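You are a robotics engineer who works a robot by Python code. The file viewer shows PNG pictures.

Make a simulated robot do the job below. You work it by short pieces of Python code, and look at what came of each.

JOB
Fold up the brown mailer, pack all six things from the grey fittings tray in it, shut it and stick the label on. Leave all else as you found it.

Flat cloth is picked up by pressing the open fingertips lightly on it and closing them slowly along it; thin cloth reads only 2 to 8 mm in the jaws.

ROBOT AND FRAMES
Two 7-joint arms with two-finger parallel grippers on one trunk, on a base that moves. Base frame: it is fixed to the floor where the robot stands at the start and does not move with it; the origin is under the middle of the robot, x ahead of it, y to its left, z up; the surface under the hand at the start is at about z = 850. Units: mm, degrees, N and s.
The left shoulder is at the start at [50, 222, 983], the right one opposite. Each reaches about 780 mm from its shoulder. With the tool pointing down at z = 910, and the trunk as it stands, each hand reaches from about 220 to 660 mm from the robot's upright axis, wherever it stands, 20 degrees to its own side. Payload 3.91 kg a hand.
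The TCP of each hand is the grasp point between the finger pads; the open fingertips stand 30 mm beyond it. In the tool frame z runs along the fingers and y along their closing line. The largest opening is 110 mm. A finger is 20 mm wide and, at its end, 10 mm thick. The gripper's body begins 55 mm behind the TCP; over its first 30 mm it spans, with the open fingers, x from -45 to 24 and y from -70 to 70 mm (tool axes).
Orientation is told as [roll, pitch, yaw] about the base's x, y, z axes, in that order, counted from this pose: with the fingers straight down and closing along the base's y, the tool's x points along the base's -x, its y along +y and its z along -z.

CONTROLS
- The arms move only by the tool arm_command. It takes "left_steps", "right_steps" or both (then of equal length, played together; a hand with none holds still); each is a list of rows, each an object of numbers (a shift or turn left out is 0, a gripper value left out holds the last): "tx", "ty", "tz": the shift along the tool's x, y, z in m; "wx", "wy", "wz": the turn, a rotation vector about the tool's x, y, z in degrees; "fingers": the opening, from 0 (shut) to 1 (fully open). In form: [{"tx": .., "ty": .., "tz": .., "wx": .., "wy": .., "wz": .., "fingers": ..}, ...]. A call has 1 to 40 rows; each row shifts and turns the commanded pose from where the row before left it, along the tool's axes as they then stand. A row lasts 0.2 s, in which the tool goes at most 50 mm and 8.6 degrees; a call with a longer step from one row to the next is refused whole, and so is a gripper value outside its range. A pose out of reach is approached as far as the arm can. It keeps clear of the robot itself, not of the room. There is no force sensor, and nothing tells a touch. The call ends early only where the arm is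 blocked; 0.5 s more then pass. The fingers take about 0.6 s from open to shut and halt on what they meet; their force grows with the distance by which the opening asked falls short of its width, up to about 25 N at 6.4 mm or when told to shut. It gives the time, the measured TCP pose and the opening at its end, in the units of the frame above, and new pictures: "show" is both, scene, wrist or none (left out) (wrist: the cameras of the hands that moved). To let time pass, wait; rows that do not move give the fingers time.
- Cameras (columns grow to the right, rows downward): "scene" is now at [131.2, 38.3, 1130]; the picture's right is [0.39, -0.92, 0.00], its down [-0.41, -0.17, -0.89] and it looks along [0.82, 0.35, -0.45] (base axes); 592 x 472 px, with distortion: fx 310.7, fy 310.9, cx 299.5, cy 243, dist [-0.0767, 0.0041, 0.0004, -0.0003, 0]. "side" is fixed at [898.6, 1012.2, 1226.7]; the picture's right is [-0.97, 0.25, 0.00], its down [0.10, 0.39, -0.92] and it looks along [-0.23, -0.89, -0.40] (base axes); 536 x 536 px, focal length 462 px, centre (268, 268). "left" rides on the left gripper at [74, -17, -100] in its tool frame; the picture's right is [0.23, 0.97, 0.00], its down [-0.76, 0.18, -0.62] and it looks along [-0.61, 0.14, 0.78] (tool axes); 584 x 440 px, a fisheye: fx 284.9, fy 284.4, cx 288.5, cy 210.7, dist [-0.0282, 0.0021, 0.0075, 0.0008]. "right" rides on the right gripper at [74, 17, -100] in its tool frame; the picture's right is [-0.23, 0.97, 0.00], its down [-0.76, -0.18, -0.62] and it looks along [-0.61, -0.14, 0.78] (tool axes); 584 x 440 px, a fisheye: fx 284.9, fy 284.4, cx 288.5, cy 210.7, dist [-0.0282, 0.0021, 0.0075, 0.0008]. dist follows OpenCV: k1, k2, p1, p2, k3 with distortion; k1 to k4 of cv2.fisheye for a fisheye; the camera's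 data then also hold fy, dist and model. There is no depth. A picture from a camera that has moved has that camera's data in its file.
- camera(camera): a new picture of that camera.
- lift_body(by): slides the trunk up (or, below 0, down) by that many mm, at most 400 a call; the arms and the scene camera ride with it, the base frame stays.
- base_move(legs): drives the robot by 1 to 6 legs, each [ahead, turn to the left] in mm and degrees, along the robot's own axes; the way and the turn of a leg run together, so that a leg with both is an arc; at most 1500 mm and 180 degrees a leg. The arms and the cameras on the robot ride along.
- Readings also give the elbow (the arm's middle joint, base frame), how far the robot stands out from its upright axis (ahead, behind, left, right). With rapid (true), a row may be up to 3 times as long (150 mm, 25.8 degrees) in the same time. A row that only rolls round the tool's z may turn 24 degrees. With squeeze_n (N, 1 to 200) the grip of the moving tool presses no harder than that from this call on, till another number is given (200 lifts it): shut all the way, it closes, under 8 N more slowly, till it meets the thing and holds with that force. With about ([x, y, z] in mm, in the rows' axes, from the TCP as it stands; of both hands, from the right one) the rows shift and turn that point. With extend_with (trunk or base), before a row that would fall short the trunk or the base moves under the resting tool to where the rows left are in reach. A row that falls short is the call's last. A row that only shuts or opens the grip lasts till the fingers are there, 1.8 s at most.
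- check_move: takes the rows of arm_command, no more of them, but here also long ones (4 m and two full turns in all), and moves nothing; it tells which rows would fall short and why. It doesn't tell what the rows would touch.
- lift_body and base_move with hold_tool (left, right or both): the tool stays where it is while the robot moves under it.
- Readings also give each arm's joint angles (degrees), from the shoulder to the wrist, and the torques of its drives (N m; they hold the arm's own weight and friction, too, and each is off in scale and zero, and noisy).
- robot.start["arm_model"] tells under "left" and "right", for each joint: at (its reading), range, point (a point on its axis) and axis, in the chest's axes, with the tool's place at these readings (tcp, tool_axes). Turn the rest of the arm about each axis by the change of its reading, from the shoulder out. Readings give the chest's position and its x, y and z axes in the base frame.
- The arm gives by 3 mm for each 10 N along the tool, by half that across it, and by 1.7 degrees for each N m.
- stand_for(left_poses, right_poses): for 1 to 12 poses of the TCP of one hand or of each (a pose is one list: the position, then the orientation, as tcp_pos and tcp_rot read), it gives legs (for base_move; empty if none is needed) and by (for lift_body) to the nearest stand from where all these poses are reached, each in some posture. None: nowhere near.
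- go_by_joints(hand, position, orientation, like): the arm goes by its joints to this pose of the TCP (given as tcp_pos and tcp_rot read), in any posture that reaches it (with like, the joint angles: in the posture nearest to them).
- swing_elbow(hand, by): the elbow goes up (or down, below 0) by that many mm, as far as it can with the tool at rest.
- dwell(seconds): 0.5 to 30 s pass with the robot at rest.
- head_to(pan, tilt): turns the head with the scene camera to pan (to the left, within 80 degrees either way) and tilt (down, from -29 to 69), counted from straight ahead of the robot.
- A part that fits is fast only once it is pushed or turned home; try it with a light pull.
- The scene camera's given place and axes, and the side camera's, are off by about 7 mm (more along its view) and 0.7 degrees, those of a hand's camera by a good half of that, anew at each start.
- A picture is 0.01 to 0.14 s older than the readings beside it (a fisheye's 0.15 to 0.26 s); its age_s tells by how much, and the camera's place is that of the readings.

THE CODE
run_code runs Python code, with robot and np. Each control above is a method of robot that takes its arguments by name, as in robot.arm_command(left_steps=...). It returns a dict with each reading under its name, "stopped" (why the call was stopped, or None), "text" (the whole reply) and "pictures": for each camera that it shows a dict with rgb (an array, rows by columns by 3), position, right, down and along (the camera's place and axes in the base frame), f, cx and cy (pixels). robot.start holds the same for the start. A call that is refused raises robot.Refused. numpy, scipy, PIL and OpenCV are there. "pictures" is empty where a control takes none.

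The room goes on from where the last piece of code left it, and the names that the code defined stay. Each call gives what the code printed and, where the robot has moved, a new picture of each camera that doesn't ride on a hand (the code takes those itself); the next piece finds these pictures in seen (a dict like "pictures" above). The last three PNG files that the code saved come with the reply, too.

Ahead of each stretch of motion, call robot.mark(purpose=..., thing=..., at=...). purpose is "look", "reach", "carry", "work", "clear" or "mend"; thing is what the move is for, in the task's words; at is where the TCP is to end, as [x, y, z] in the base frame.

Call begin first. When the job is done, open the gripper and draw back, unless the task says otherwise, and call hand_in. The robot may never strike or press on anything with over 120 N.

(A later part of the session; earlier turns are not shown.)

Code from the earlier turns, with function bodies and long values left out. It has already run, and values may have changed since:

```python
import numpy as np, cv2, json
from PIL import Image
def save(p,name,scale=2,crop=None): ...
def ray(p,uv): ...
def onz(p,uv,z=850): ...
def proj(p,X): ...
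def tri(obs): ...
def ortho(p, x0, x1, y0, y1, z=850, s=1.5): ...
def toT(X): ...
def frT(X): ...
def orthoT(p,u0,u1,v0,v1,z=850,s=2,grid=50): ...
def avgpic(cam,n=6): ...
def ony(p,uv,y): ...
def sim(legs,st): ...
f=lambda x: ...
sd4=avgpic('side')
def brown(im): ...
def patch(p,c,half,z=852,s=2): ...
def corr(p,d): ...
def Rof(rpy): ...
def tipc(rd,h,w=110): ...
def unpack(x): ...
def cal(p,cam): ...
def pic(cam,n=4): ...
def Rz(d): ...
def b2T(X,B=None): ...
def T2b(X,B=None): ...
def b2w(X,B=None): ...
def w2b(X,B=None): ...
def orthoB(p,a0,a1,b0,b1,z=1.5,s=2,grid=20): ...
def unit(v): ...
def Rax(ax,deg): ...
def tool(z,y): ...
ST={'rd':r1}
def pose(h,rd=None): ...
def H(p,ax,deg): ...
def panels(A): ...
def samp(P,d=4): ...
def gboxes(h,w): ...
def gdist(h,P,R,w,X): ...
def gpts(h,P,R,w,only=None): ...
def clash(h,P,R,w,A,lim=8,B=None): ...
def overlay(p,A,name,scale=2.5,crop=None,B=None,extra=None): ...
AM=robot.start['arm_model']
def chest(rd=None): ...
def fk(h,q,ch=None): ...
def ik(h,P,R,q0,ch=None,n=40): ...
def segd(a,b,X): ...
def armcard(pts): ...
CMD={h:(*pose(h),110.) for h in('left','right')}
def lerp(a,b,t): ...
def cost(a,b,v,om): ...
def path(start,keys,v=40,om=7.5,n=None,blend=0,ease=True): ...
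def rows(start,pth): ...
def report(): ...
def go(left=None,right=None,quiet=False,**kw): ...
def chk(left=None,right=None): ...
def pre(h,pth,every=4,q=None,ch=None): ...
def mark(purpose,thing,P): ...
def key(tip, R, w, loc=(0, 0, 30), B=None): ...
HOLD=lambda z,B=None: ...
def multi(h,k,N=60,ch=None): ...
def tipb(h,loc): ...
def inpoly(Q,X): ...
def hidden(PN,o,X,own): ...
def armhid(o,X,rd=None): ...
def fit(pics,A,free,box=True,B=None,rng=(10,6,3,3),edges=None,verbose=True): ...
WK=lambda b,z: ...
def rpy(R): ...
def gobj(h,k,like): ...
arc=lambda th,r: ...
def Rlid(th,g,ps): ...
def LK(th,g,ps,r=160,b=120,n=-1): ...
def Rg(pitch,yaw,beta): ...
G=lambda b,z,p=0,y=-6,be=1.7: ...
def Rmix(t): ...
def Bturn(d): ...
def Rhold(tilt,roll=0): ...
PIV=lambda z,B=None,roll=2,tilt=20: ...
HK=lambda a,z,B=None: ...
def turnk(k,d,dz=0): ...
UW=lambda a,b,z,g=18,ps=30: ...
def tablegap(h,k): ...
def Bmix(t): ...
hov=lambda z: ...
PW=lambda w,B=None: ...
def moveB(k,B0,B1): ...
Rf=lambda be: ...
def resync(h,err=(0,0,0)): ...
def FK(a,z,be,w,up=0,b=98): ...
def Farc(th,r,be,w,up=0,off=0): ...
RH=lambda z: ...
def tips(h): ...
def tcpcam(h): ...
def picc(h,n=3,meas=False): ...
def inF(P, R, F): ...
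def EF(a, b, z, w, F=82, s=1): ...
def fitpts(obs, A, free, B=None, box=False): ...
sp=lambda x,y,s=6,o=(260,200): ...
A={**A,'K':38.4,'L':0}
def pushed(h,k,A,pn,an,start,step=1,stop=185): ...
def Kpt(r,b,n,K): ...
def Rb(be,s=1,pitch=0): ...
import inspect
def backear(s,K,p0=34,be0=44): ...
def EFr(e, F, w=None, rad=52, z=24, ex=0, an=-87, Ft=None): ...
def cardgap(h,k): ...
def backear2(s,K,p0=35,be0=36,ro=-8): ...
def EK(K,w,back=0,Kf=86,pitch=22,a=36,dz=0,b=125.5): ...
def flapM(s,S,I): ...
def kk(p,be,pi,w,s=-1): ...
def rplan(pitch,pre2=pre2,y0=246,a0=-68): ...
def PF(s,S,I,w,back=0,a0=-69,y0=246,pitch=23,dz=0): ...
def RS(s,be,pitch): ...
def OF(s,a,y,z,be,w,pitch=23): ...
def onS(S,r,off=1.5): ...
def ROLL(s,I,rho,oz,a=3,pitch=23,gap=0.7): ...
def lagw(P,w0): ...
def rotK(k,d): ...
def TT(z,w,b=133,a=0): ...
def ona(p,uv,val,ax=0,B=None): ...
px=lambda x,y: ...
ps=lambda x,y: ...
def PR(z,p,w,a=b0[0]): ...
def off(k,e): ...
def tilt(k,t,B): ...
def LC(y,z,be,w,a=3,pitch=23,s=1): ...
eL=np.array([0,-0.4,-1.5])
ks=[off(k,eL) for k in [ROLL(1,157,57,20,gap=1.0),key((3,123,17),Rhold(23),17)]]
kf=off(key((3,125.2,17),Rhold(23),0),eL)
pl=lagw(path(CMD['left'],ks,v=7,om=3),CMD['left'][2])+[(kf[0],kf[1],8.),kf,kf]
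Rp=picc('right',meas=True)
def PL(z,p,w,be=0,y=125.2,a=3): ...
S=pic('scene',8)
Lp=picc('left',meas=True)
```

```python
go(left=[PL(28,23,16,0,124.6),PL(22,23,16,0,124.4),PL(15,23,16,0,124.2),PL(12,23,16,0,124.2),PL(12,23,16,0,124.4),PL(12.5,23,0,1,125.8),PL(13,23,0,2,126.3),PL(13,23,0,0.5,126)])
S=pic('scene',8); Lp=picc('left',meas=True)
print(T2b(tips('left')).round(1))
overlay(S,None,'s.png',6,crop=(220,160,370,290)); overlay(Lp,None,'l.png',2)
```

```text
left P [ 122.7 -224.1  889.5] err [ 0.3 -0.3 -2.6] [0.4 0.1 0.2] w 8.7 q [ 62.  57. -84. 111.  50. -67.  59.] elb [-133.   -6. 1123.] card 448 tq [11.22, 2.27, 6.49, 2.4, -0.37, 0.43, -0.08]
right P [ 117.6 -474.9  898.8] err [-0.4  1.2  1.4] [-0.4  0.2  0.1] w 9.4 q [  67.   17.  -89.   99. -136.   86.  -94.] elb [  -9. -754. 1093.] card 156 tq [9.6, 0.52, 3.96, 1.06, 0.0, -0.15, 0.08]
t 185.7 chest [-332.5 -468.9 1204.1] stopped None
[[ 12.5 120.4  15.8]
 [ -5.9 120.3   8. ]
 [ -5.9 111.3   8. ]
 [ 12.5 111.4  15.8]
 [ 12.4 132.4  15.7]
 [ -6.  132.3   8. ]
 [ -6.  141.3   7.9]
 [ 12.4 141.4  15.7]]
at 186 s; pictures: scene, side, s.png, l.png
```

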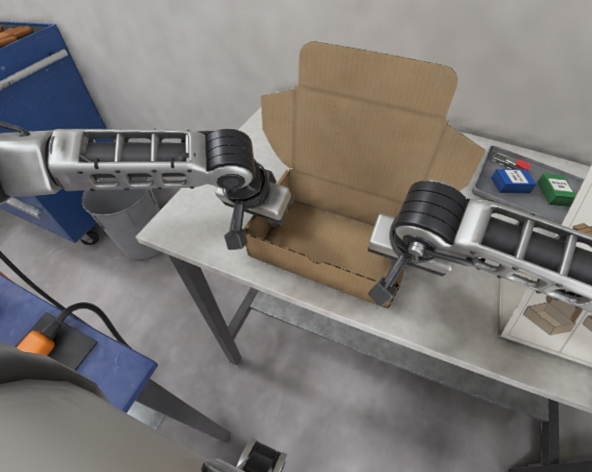

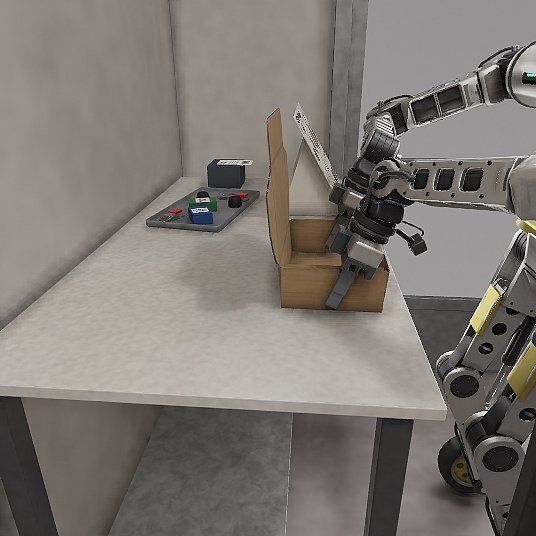

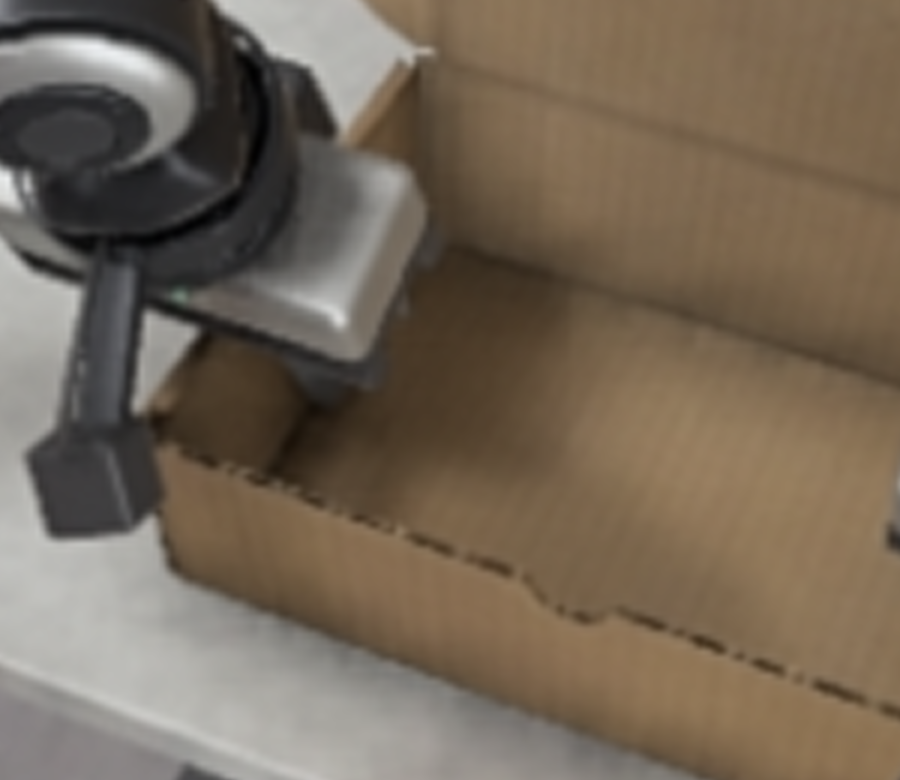

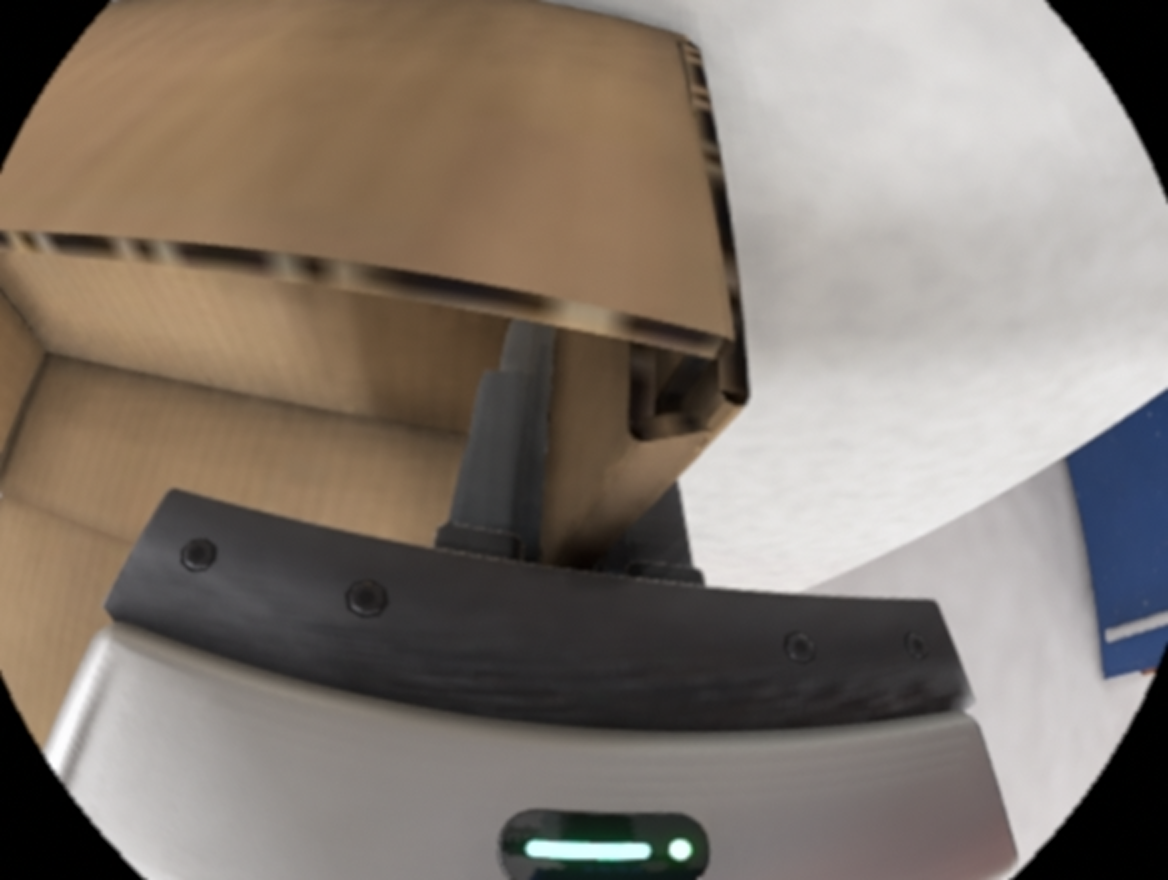

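```python
Lp1=Lp
mark('work','left inner wall of the mailer, tabs pressed into their slots',PL(9,29,10)[0])
go(left=[PL(12,25,6.6,0,125.7),PL(9.5,28,6.6,0,125.7),PL(6,29,6.6,0,125.7),PL(2,29,6.6,0,125.7),PL(1,29,6.6,0,125.7),PL(1,29,10.4,0,125.7),PL(1,29,10.4,0,125.7),PL(1,29,10.4,0,125.7)])
S=pic('scene',8); Lp=picc('left',meas=True)
print(T2b(tips('left')).round(1))
overlay(S,None,'s.png',6,crop=(220,160,370,290)); overlay(Lp,None,'l.png',2)
```

```text
left P [ 123.8 -226.1  888.5] err [ 4.1 -1.8  9.8] [-0.3  0.5 -0.3] w 11.3 q [ 60.  58. -84. 114.  42. -63.  63.] elb [-140.   -2. 1119.] card 450 tq [1.96, 1.18, -0.87, 1.75, 1.06, 0.01, -0.02]
right P [ 117.5 -475.   898.8] err [-0.5  1.   1.4] [-0.3  0.2  0.2] w 9.4 q [  67.   17.  -89.   99. -136.   86.  -94.] elb [  -9. -754. 1093.] card 155 tq [9.5, 0.72, 3.81, 1.34, 0.25, 0.07, 0.11]
t 187.5 chest [-333.  -470.3 1203.5] stopped None
[[ 15.7 116.9  16.9]
 [ -1.9 116.9   7.4]
 [ -1.9 107.9   7.4]
 [ 15.6 107.9  17. ]
 [ 15.8 131.5  16.9]
 [ -1.8 131.5   7.3]
 [ -1.7 140.5   7.3]
 [ 15.8 140.5  16.8]]
at 188 s; pictures: scene, side, s.png, l.png
```

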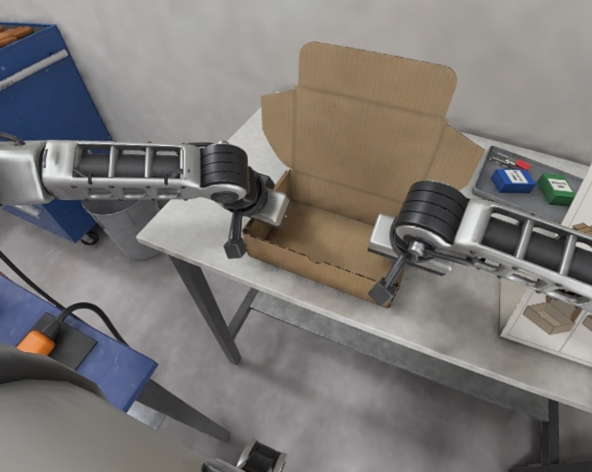

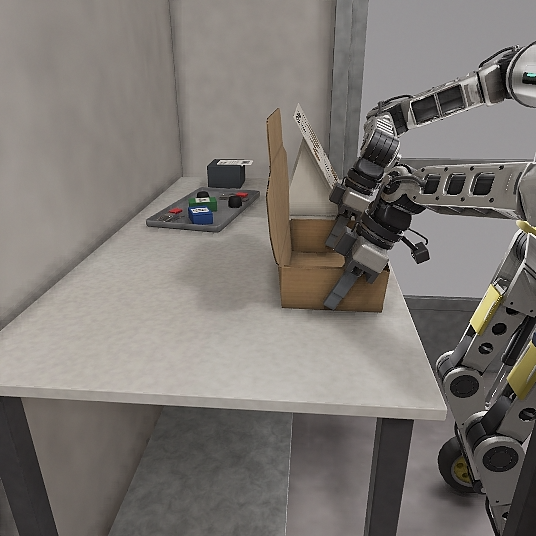

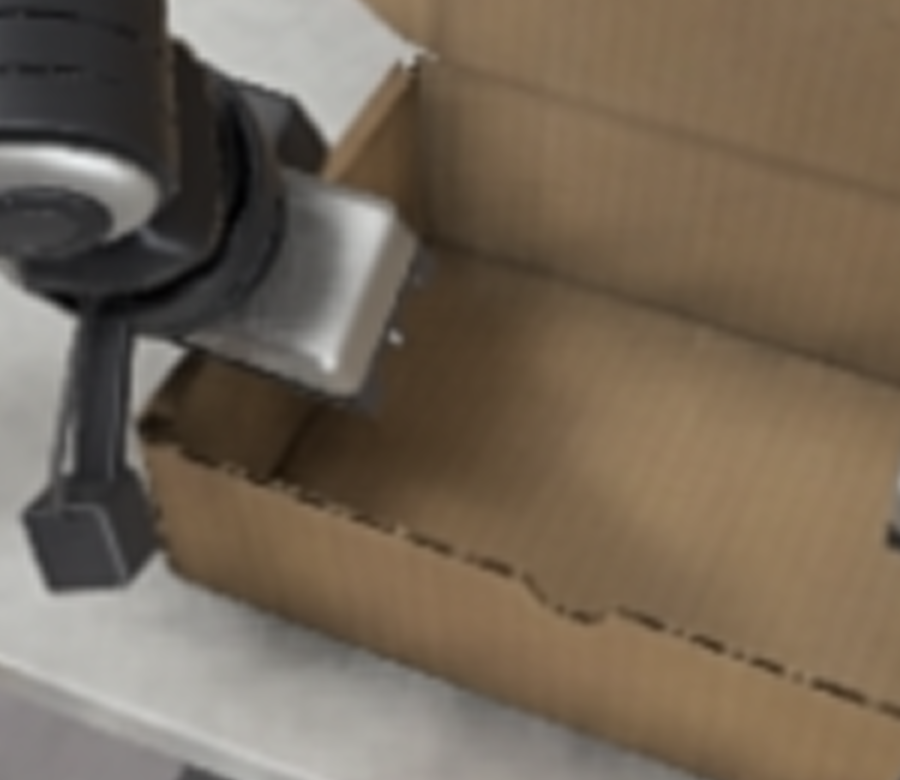

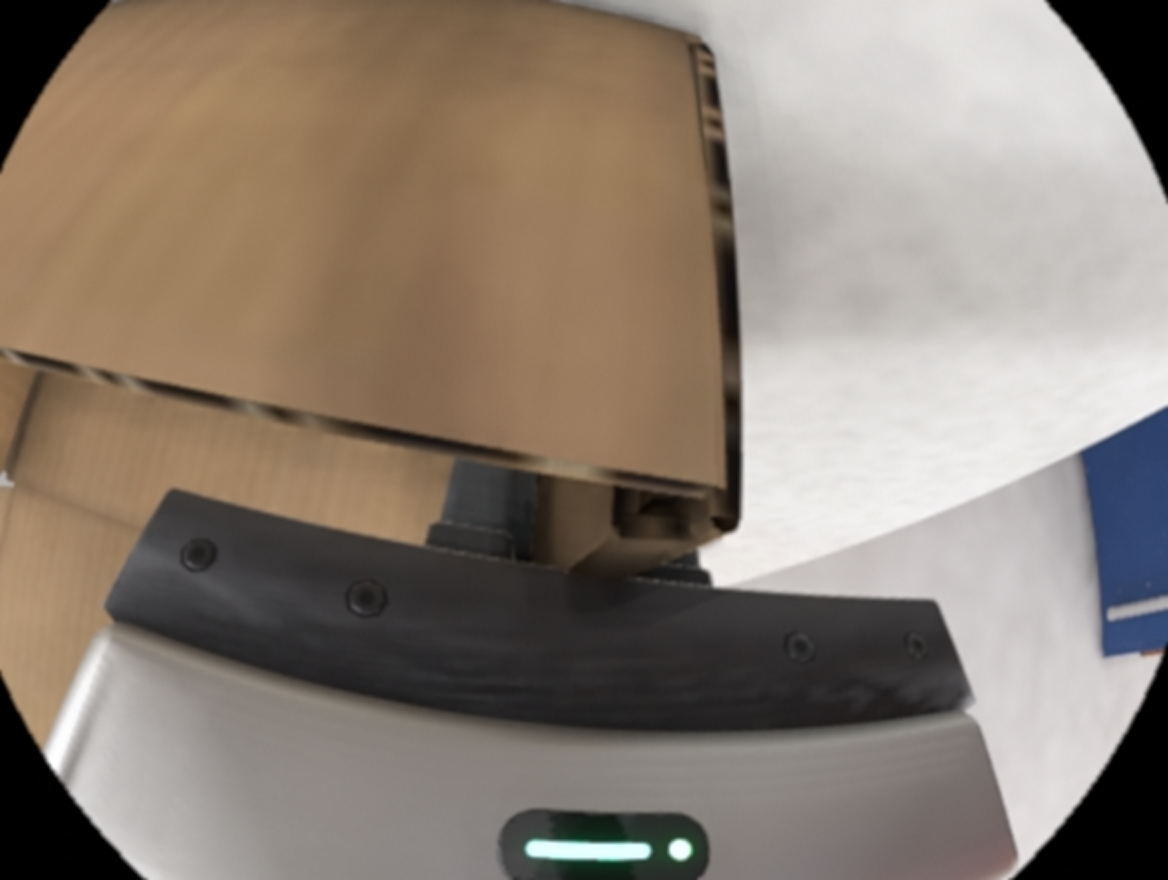

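```python
k=PL(62,20,30,-4,122,a=-8)
pl=[PL(9,28.5,22,0,125),PL(22,26,26,0,124.5)]+path(PL(22,26,26,0,124.5),[k],n=3)
mark('clear','left side wall of the mailer',k[0]); go(left=pl)
S=pic('scene',8); Lp=picc('left',6,meas=True); Rp=picc('right',6,meas=True)
overlay(S,None,'s.png',6,crop=(220,160,370,290)); overlay(Lp,None,'l.png',3,crop=(130,0,480,300)); overlay(Rp,None,'r.png',6,crop=(470,60,584,270))
```

```text
left P [ 112.4 -230.3  940.9] err [-0.3 -0.5 -0.7] [ 0.  -0.1 -0.5] w 30.3 q [ 68.  56. -80. 116.  56. -79.  58.] elb [-122.   -7. 1140.] card 439 tq [10.96, 2.87, 5.67, 1.08, -0.27, 0.08, -0.05]
right P [ 117.5 -474.9  898.8] err [-0.5  1.1  1.4] [-0.4  0.2  0.1] w 9.4 q [  67.   17.  -89.   99. -136.   86.  -94.] elb [  -9. -754. 1093.] card 157 tq [9.87, 0.53, 4.13, 1.11, 0.13, -0.07, 0.12]
t 189.6 chest [-332.7 -470.  1205.6] stopped None
at 190 s; pictures: scene, side, s.png, l.png, r.png
```

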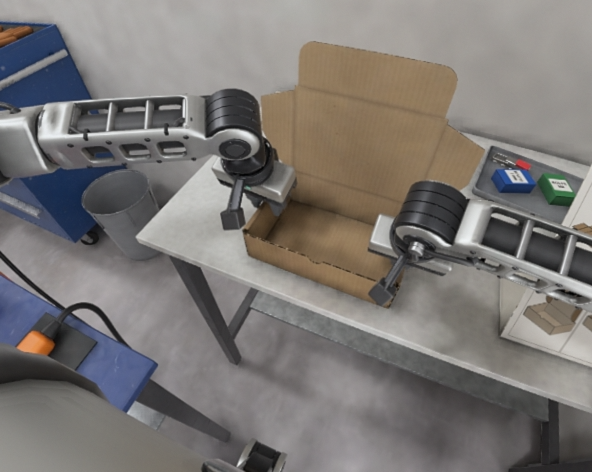

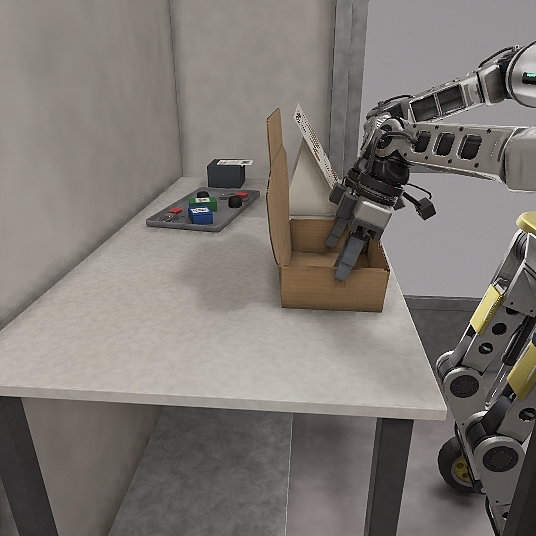

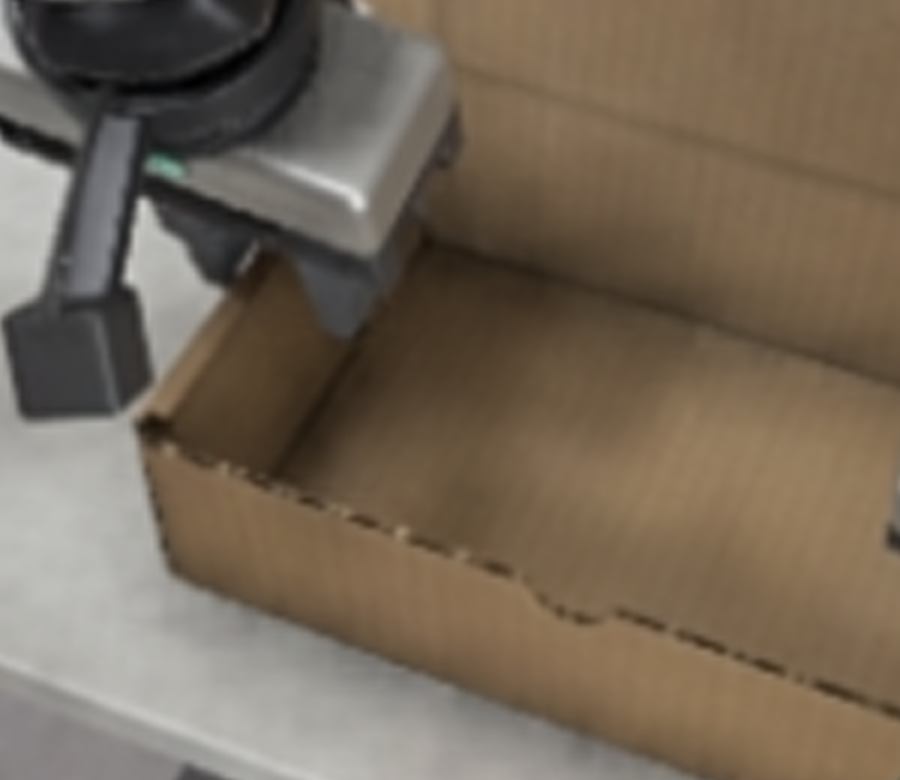

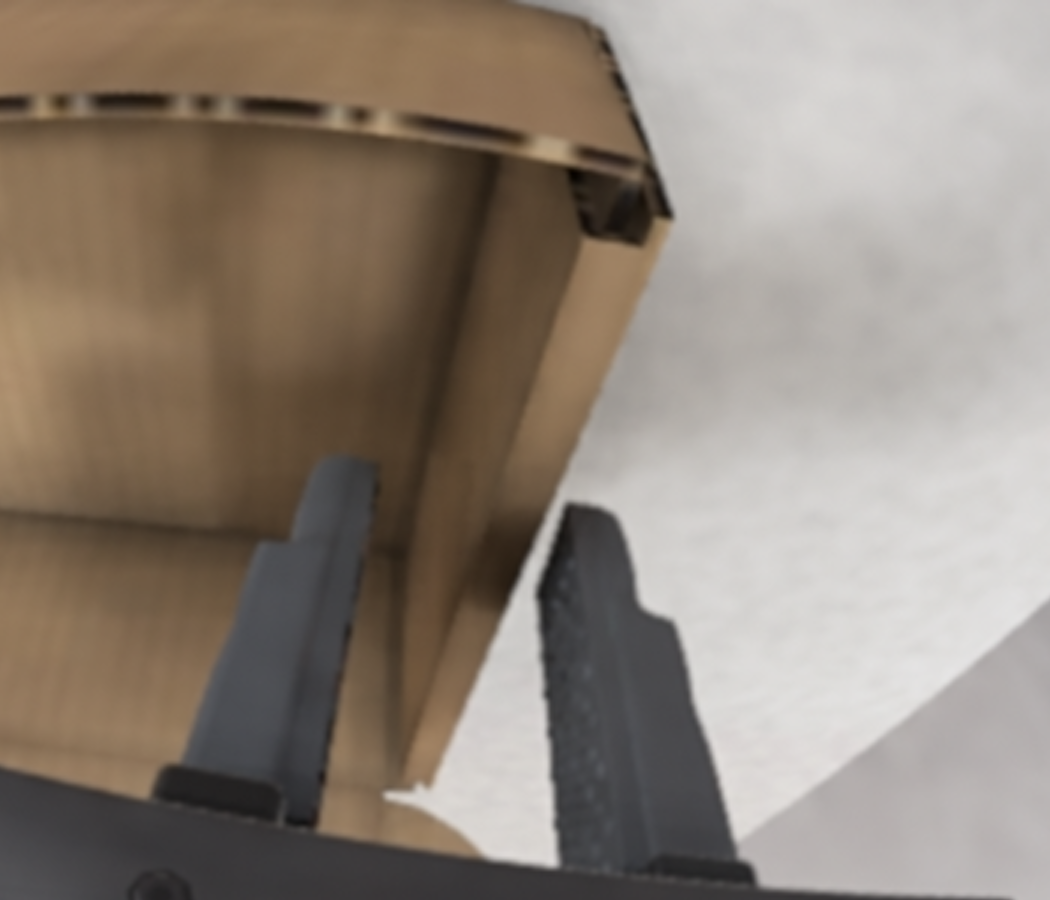

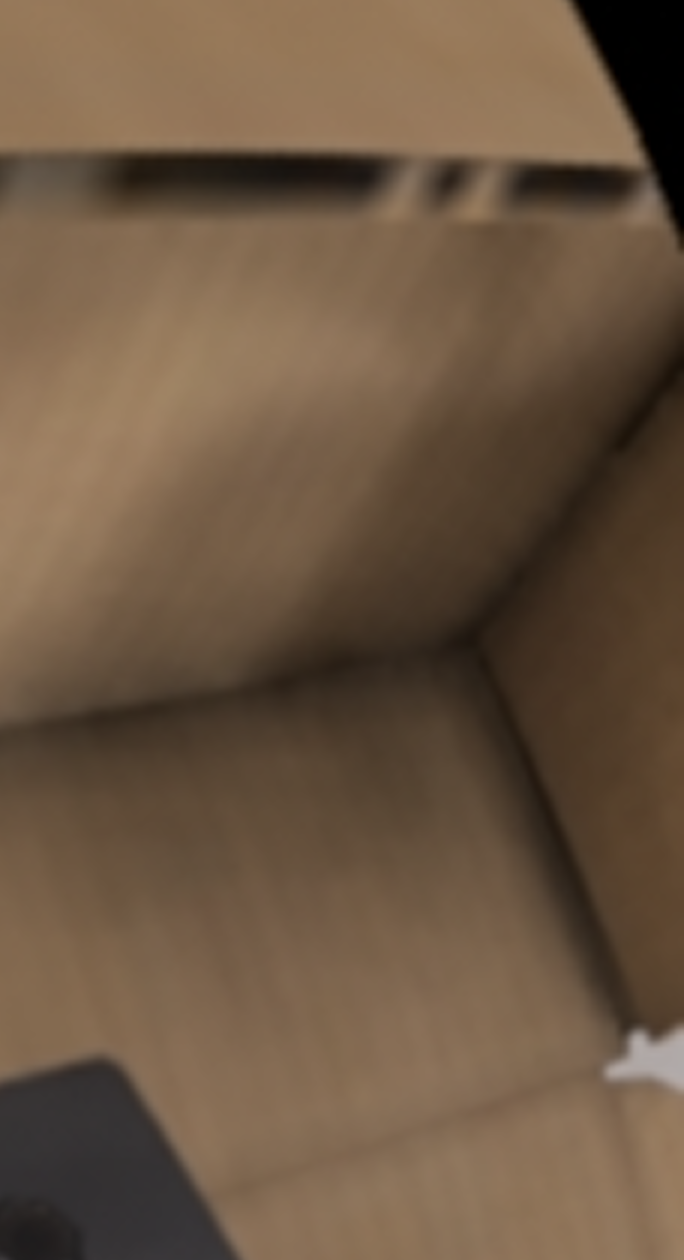

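```python
A.update(Sl=90,Il=180,Sr=90,Ir=180,Fl=90,Kl=90,Fr=90,Kr=90)
sd=pic('side',16); S=pic('scene',16)
a_,b_=fit([S,sd],A,['F','K','L'],rng=(4,3,2)); A.update(a_); BOX=list(b_)
save(sd,'sd.png',9,crop=(140,150,270,240)); save(S,'s.png',8,crop=(465,135,592,230))
ims=[]
for nm in('R4','L4','S4'):
    p=globals()[nm]; print(nm,toT(p['position']).round()); ims.append(orthoT(p,300,620,-1200,-580,z=865,s=1.6))
Image.fromarray(np.vstack(ims)).save('o.png')
```

```text
fit box [ 134.6 -349.3   -1.2] {'F': np.float64(79.4), 'K': np.float64(90.5), 'L': np.float64(-6.1)} n [96, 174] med 0.49
R4 [ 122. -427. 1345.]
L4 [   8. -204. 1352.]
S4 [ -92. -436. 1310.]
at 190 s; pictures: sd.png, s.png, o.png
```

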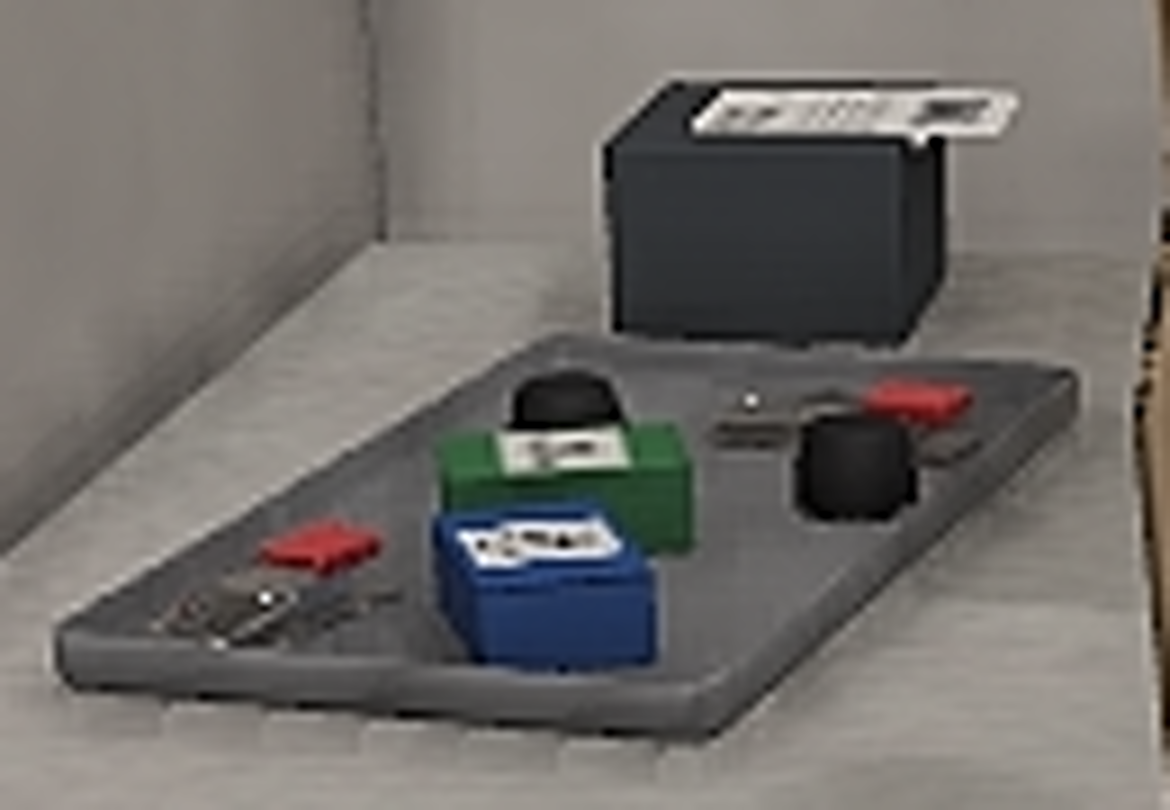

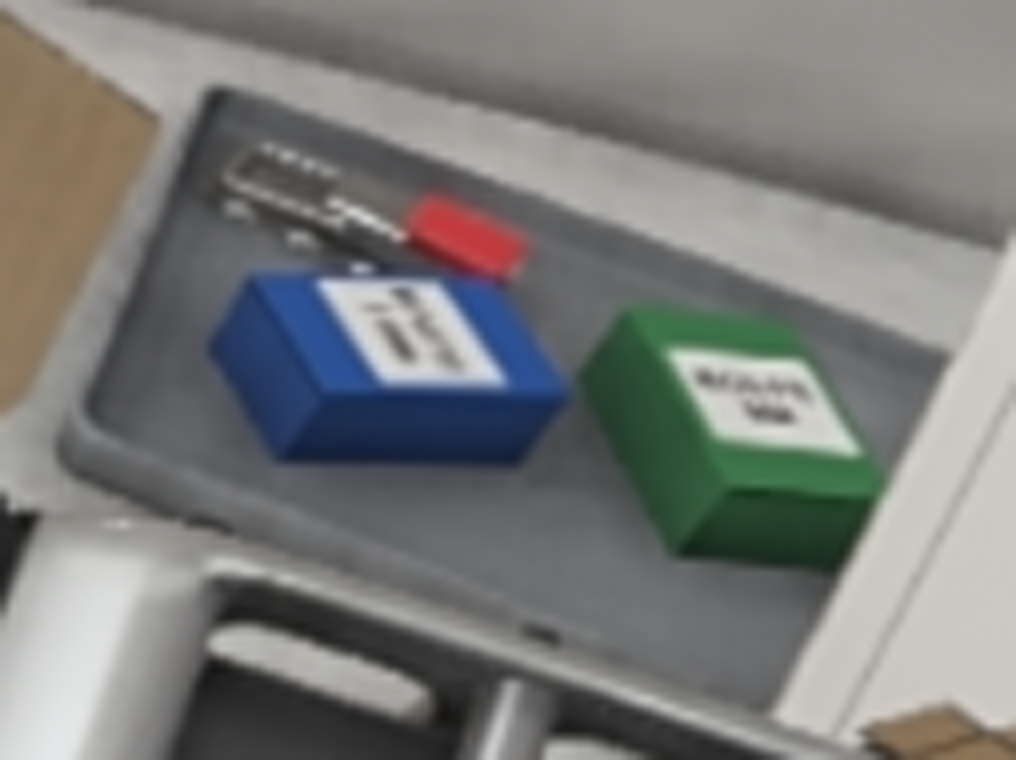

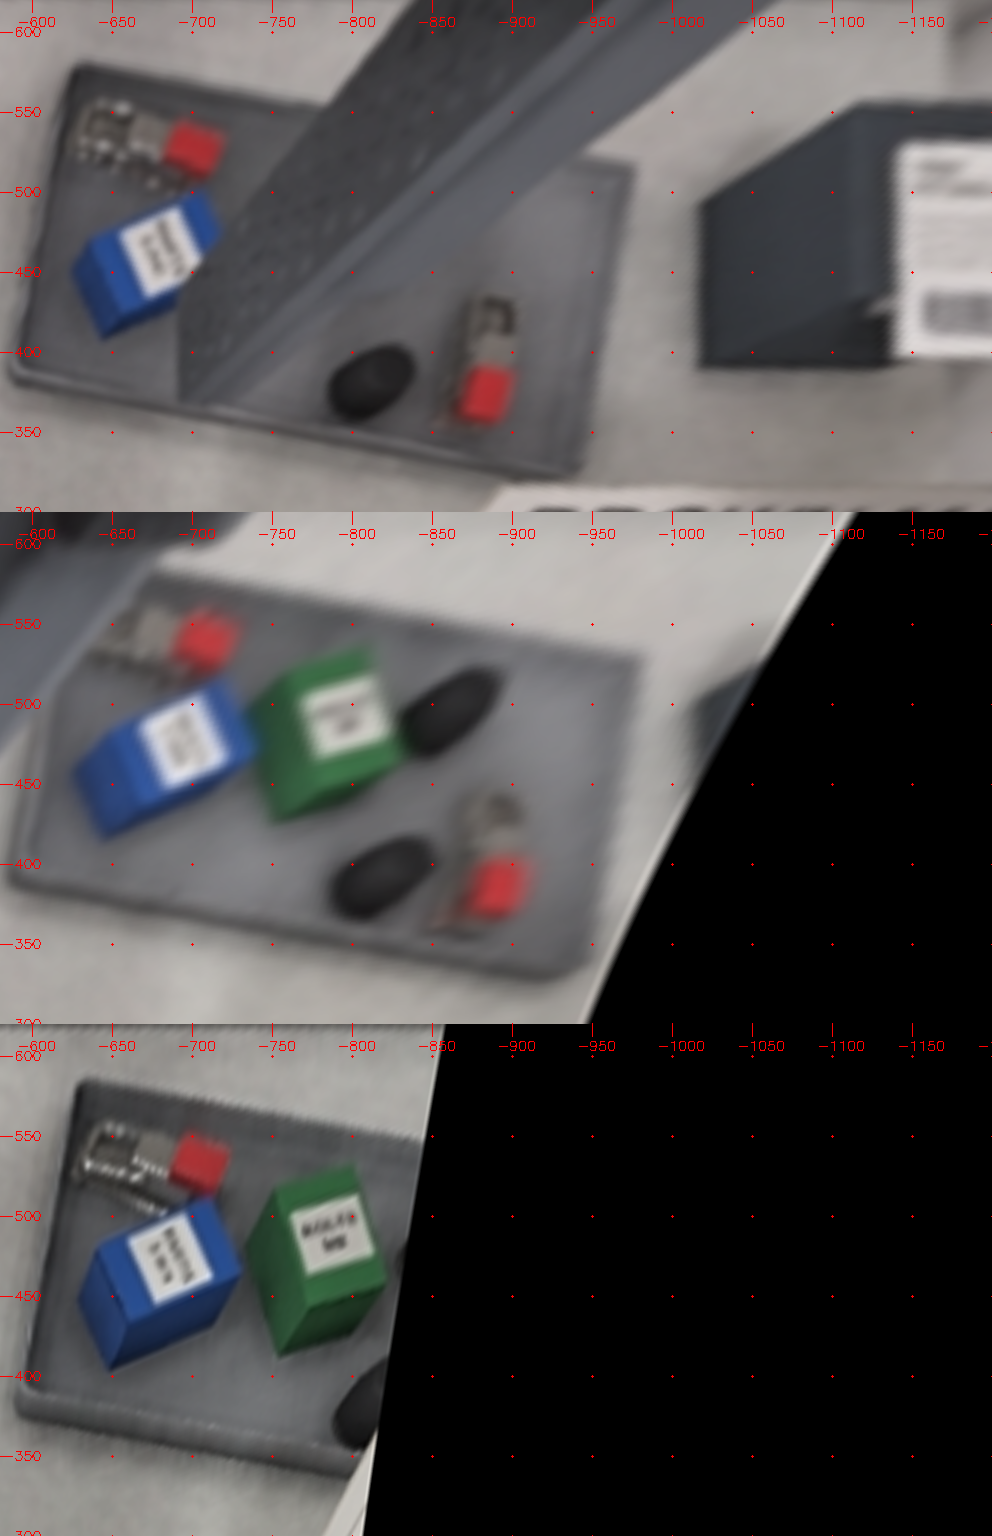

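```python
BOX=[128.3,-349.6,-1.3]; A.update(F=85.5,K=85.2,L=-0.7)
# grid in the plane v=-320
im=overlay(sd,None,None,5,crop=(380,190,536,536))
for v,c in((-300,(255,0,0)),):
    for u in range(-300,1,50):
        for z in range(100,1101,50):
            q=(proj(sd,frT(np.array([[u,v,z]],float)))[0]+.5)*5-[380*5,190*5]
            cv2.circle(im,tuple(q.astype(int)),3,c,-1)
            if u in(-100,): cv2.putText(im,f'{u},{z}',(int(q[0])-80,int(q[1])+4),0,0.45,(255,255,0),1)
Image.fromarray(im).save('sd.png')
save(sd4,'sd4.png',2); print(toT(sd4['position']).round())
```

```text
[ 171.  462. 1227.]
at 190 s; pictures: sd.png, sd4.png
```

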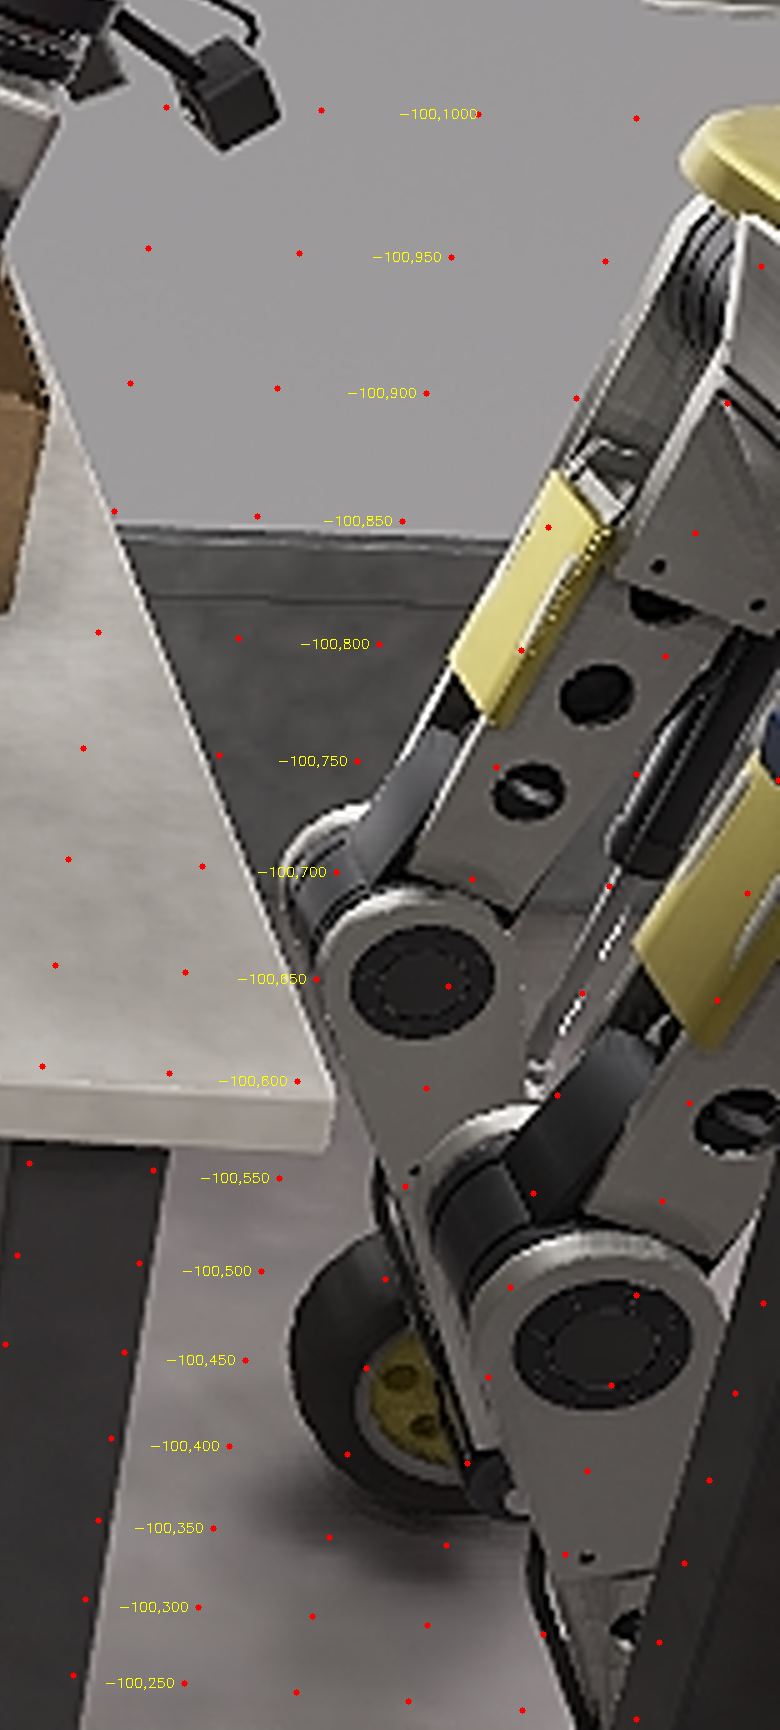

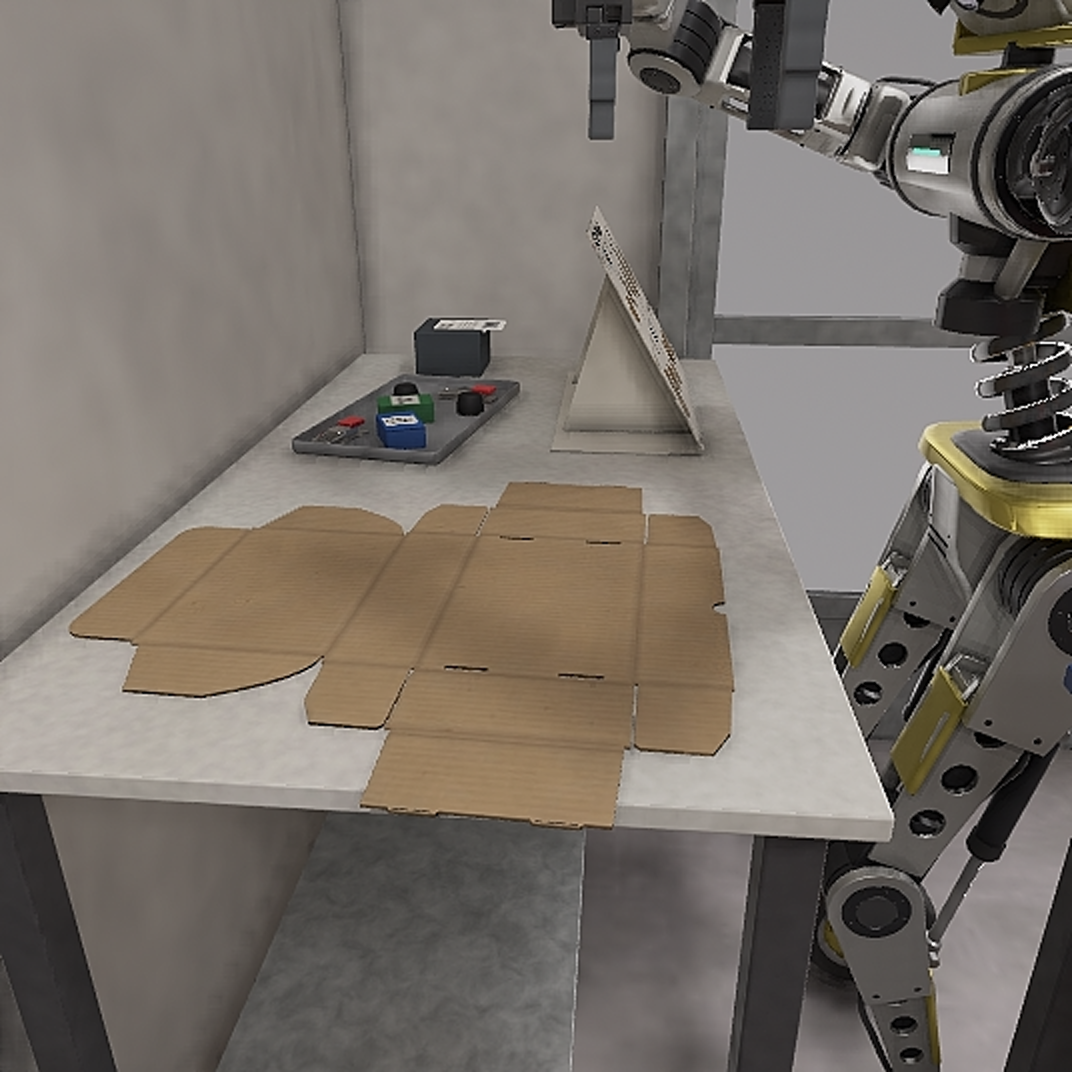

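```python
r=robot.check_move(right_steps=[{'tz':-0.02}]); print({k:v for k,v in r.items() if k!='pictures'})
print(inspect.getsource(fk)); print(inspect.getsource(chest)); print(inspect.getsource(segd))
p,R,pts,axs=fk('right',ST['rd']['right_joint angles']); print(pts.round(),np.linalg.norm(pts[3]-pts[1]),np.linalg.norm(pts[5]-pts[3]))
print(AM['right']['at'],AM['left']['at'])
print(robot.start['text'][:1500])
```

```text
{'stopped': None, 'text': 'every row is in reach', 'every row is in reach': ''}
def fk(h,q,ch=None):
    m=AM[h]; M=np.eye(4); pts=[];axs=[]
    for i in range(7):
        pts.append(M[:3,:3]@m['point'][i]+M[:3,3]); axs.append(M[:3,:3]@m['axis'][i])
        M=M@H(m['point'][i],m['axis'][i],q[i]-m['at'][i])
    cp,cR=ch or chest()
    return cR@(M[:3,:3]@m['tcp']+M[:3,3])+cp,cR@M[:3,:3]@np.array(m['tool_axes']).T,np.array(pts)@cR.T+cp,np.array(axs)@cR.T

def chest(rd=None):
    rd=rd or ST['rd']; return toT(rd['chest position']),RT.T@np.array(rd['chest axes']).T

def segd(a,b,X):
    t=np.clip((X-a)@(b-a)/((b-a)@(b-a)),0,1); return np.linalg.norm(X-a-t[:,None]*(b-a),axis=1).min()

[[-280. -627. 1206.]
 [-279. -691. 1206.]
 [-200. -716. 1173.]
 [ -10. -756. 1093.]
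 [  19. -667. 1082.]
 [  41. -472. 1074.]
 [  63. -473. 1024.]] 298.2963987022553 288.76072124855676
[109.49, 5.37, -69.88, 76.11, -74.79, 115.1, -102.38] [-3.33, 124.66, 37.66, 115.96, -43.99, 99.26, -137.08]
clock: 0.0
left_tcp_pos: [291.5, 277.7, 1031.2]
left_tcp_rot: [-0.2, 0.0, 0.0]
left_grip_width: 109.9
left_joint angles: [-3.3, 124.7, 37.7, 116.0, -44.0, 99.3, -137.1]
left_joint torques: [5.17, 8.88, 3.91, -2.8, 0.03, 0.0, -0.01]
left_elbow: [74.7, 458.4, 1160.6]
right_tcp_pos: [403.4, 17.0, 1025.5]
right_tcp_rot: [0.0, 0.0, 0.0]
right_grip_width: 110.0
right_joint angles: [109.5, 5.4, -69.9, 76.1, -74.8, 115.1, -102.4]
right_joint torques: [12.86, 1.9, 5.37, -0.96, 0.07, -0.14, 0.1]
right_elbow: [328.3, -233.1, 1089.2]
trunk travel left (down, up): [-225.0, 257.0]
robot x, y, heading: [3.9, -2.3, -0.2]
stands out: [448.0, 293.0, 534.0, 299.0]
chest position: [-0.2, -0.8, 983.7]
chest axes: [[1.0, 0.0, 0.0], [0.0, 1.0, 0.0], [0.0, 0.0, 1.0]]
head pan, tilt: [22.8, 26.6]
at 190 s; pictures: scene, side
```

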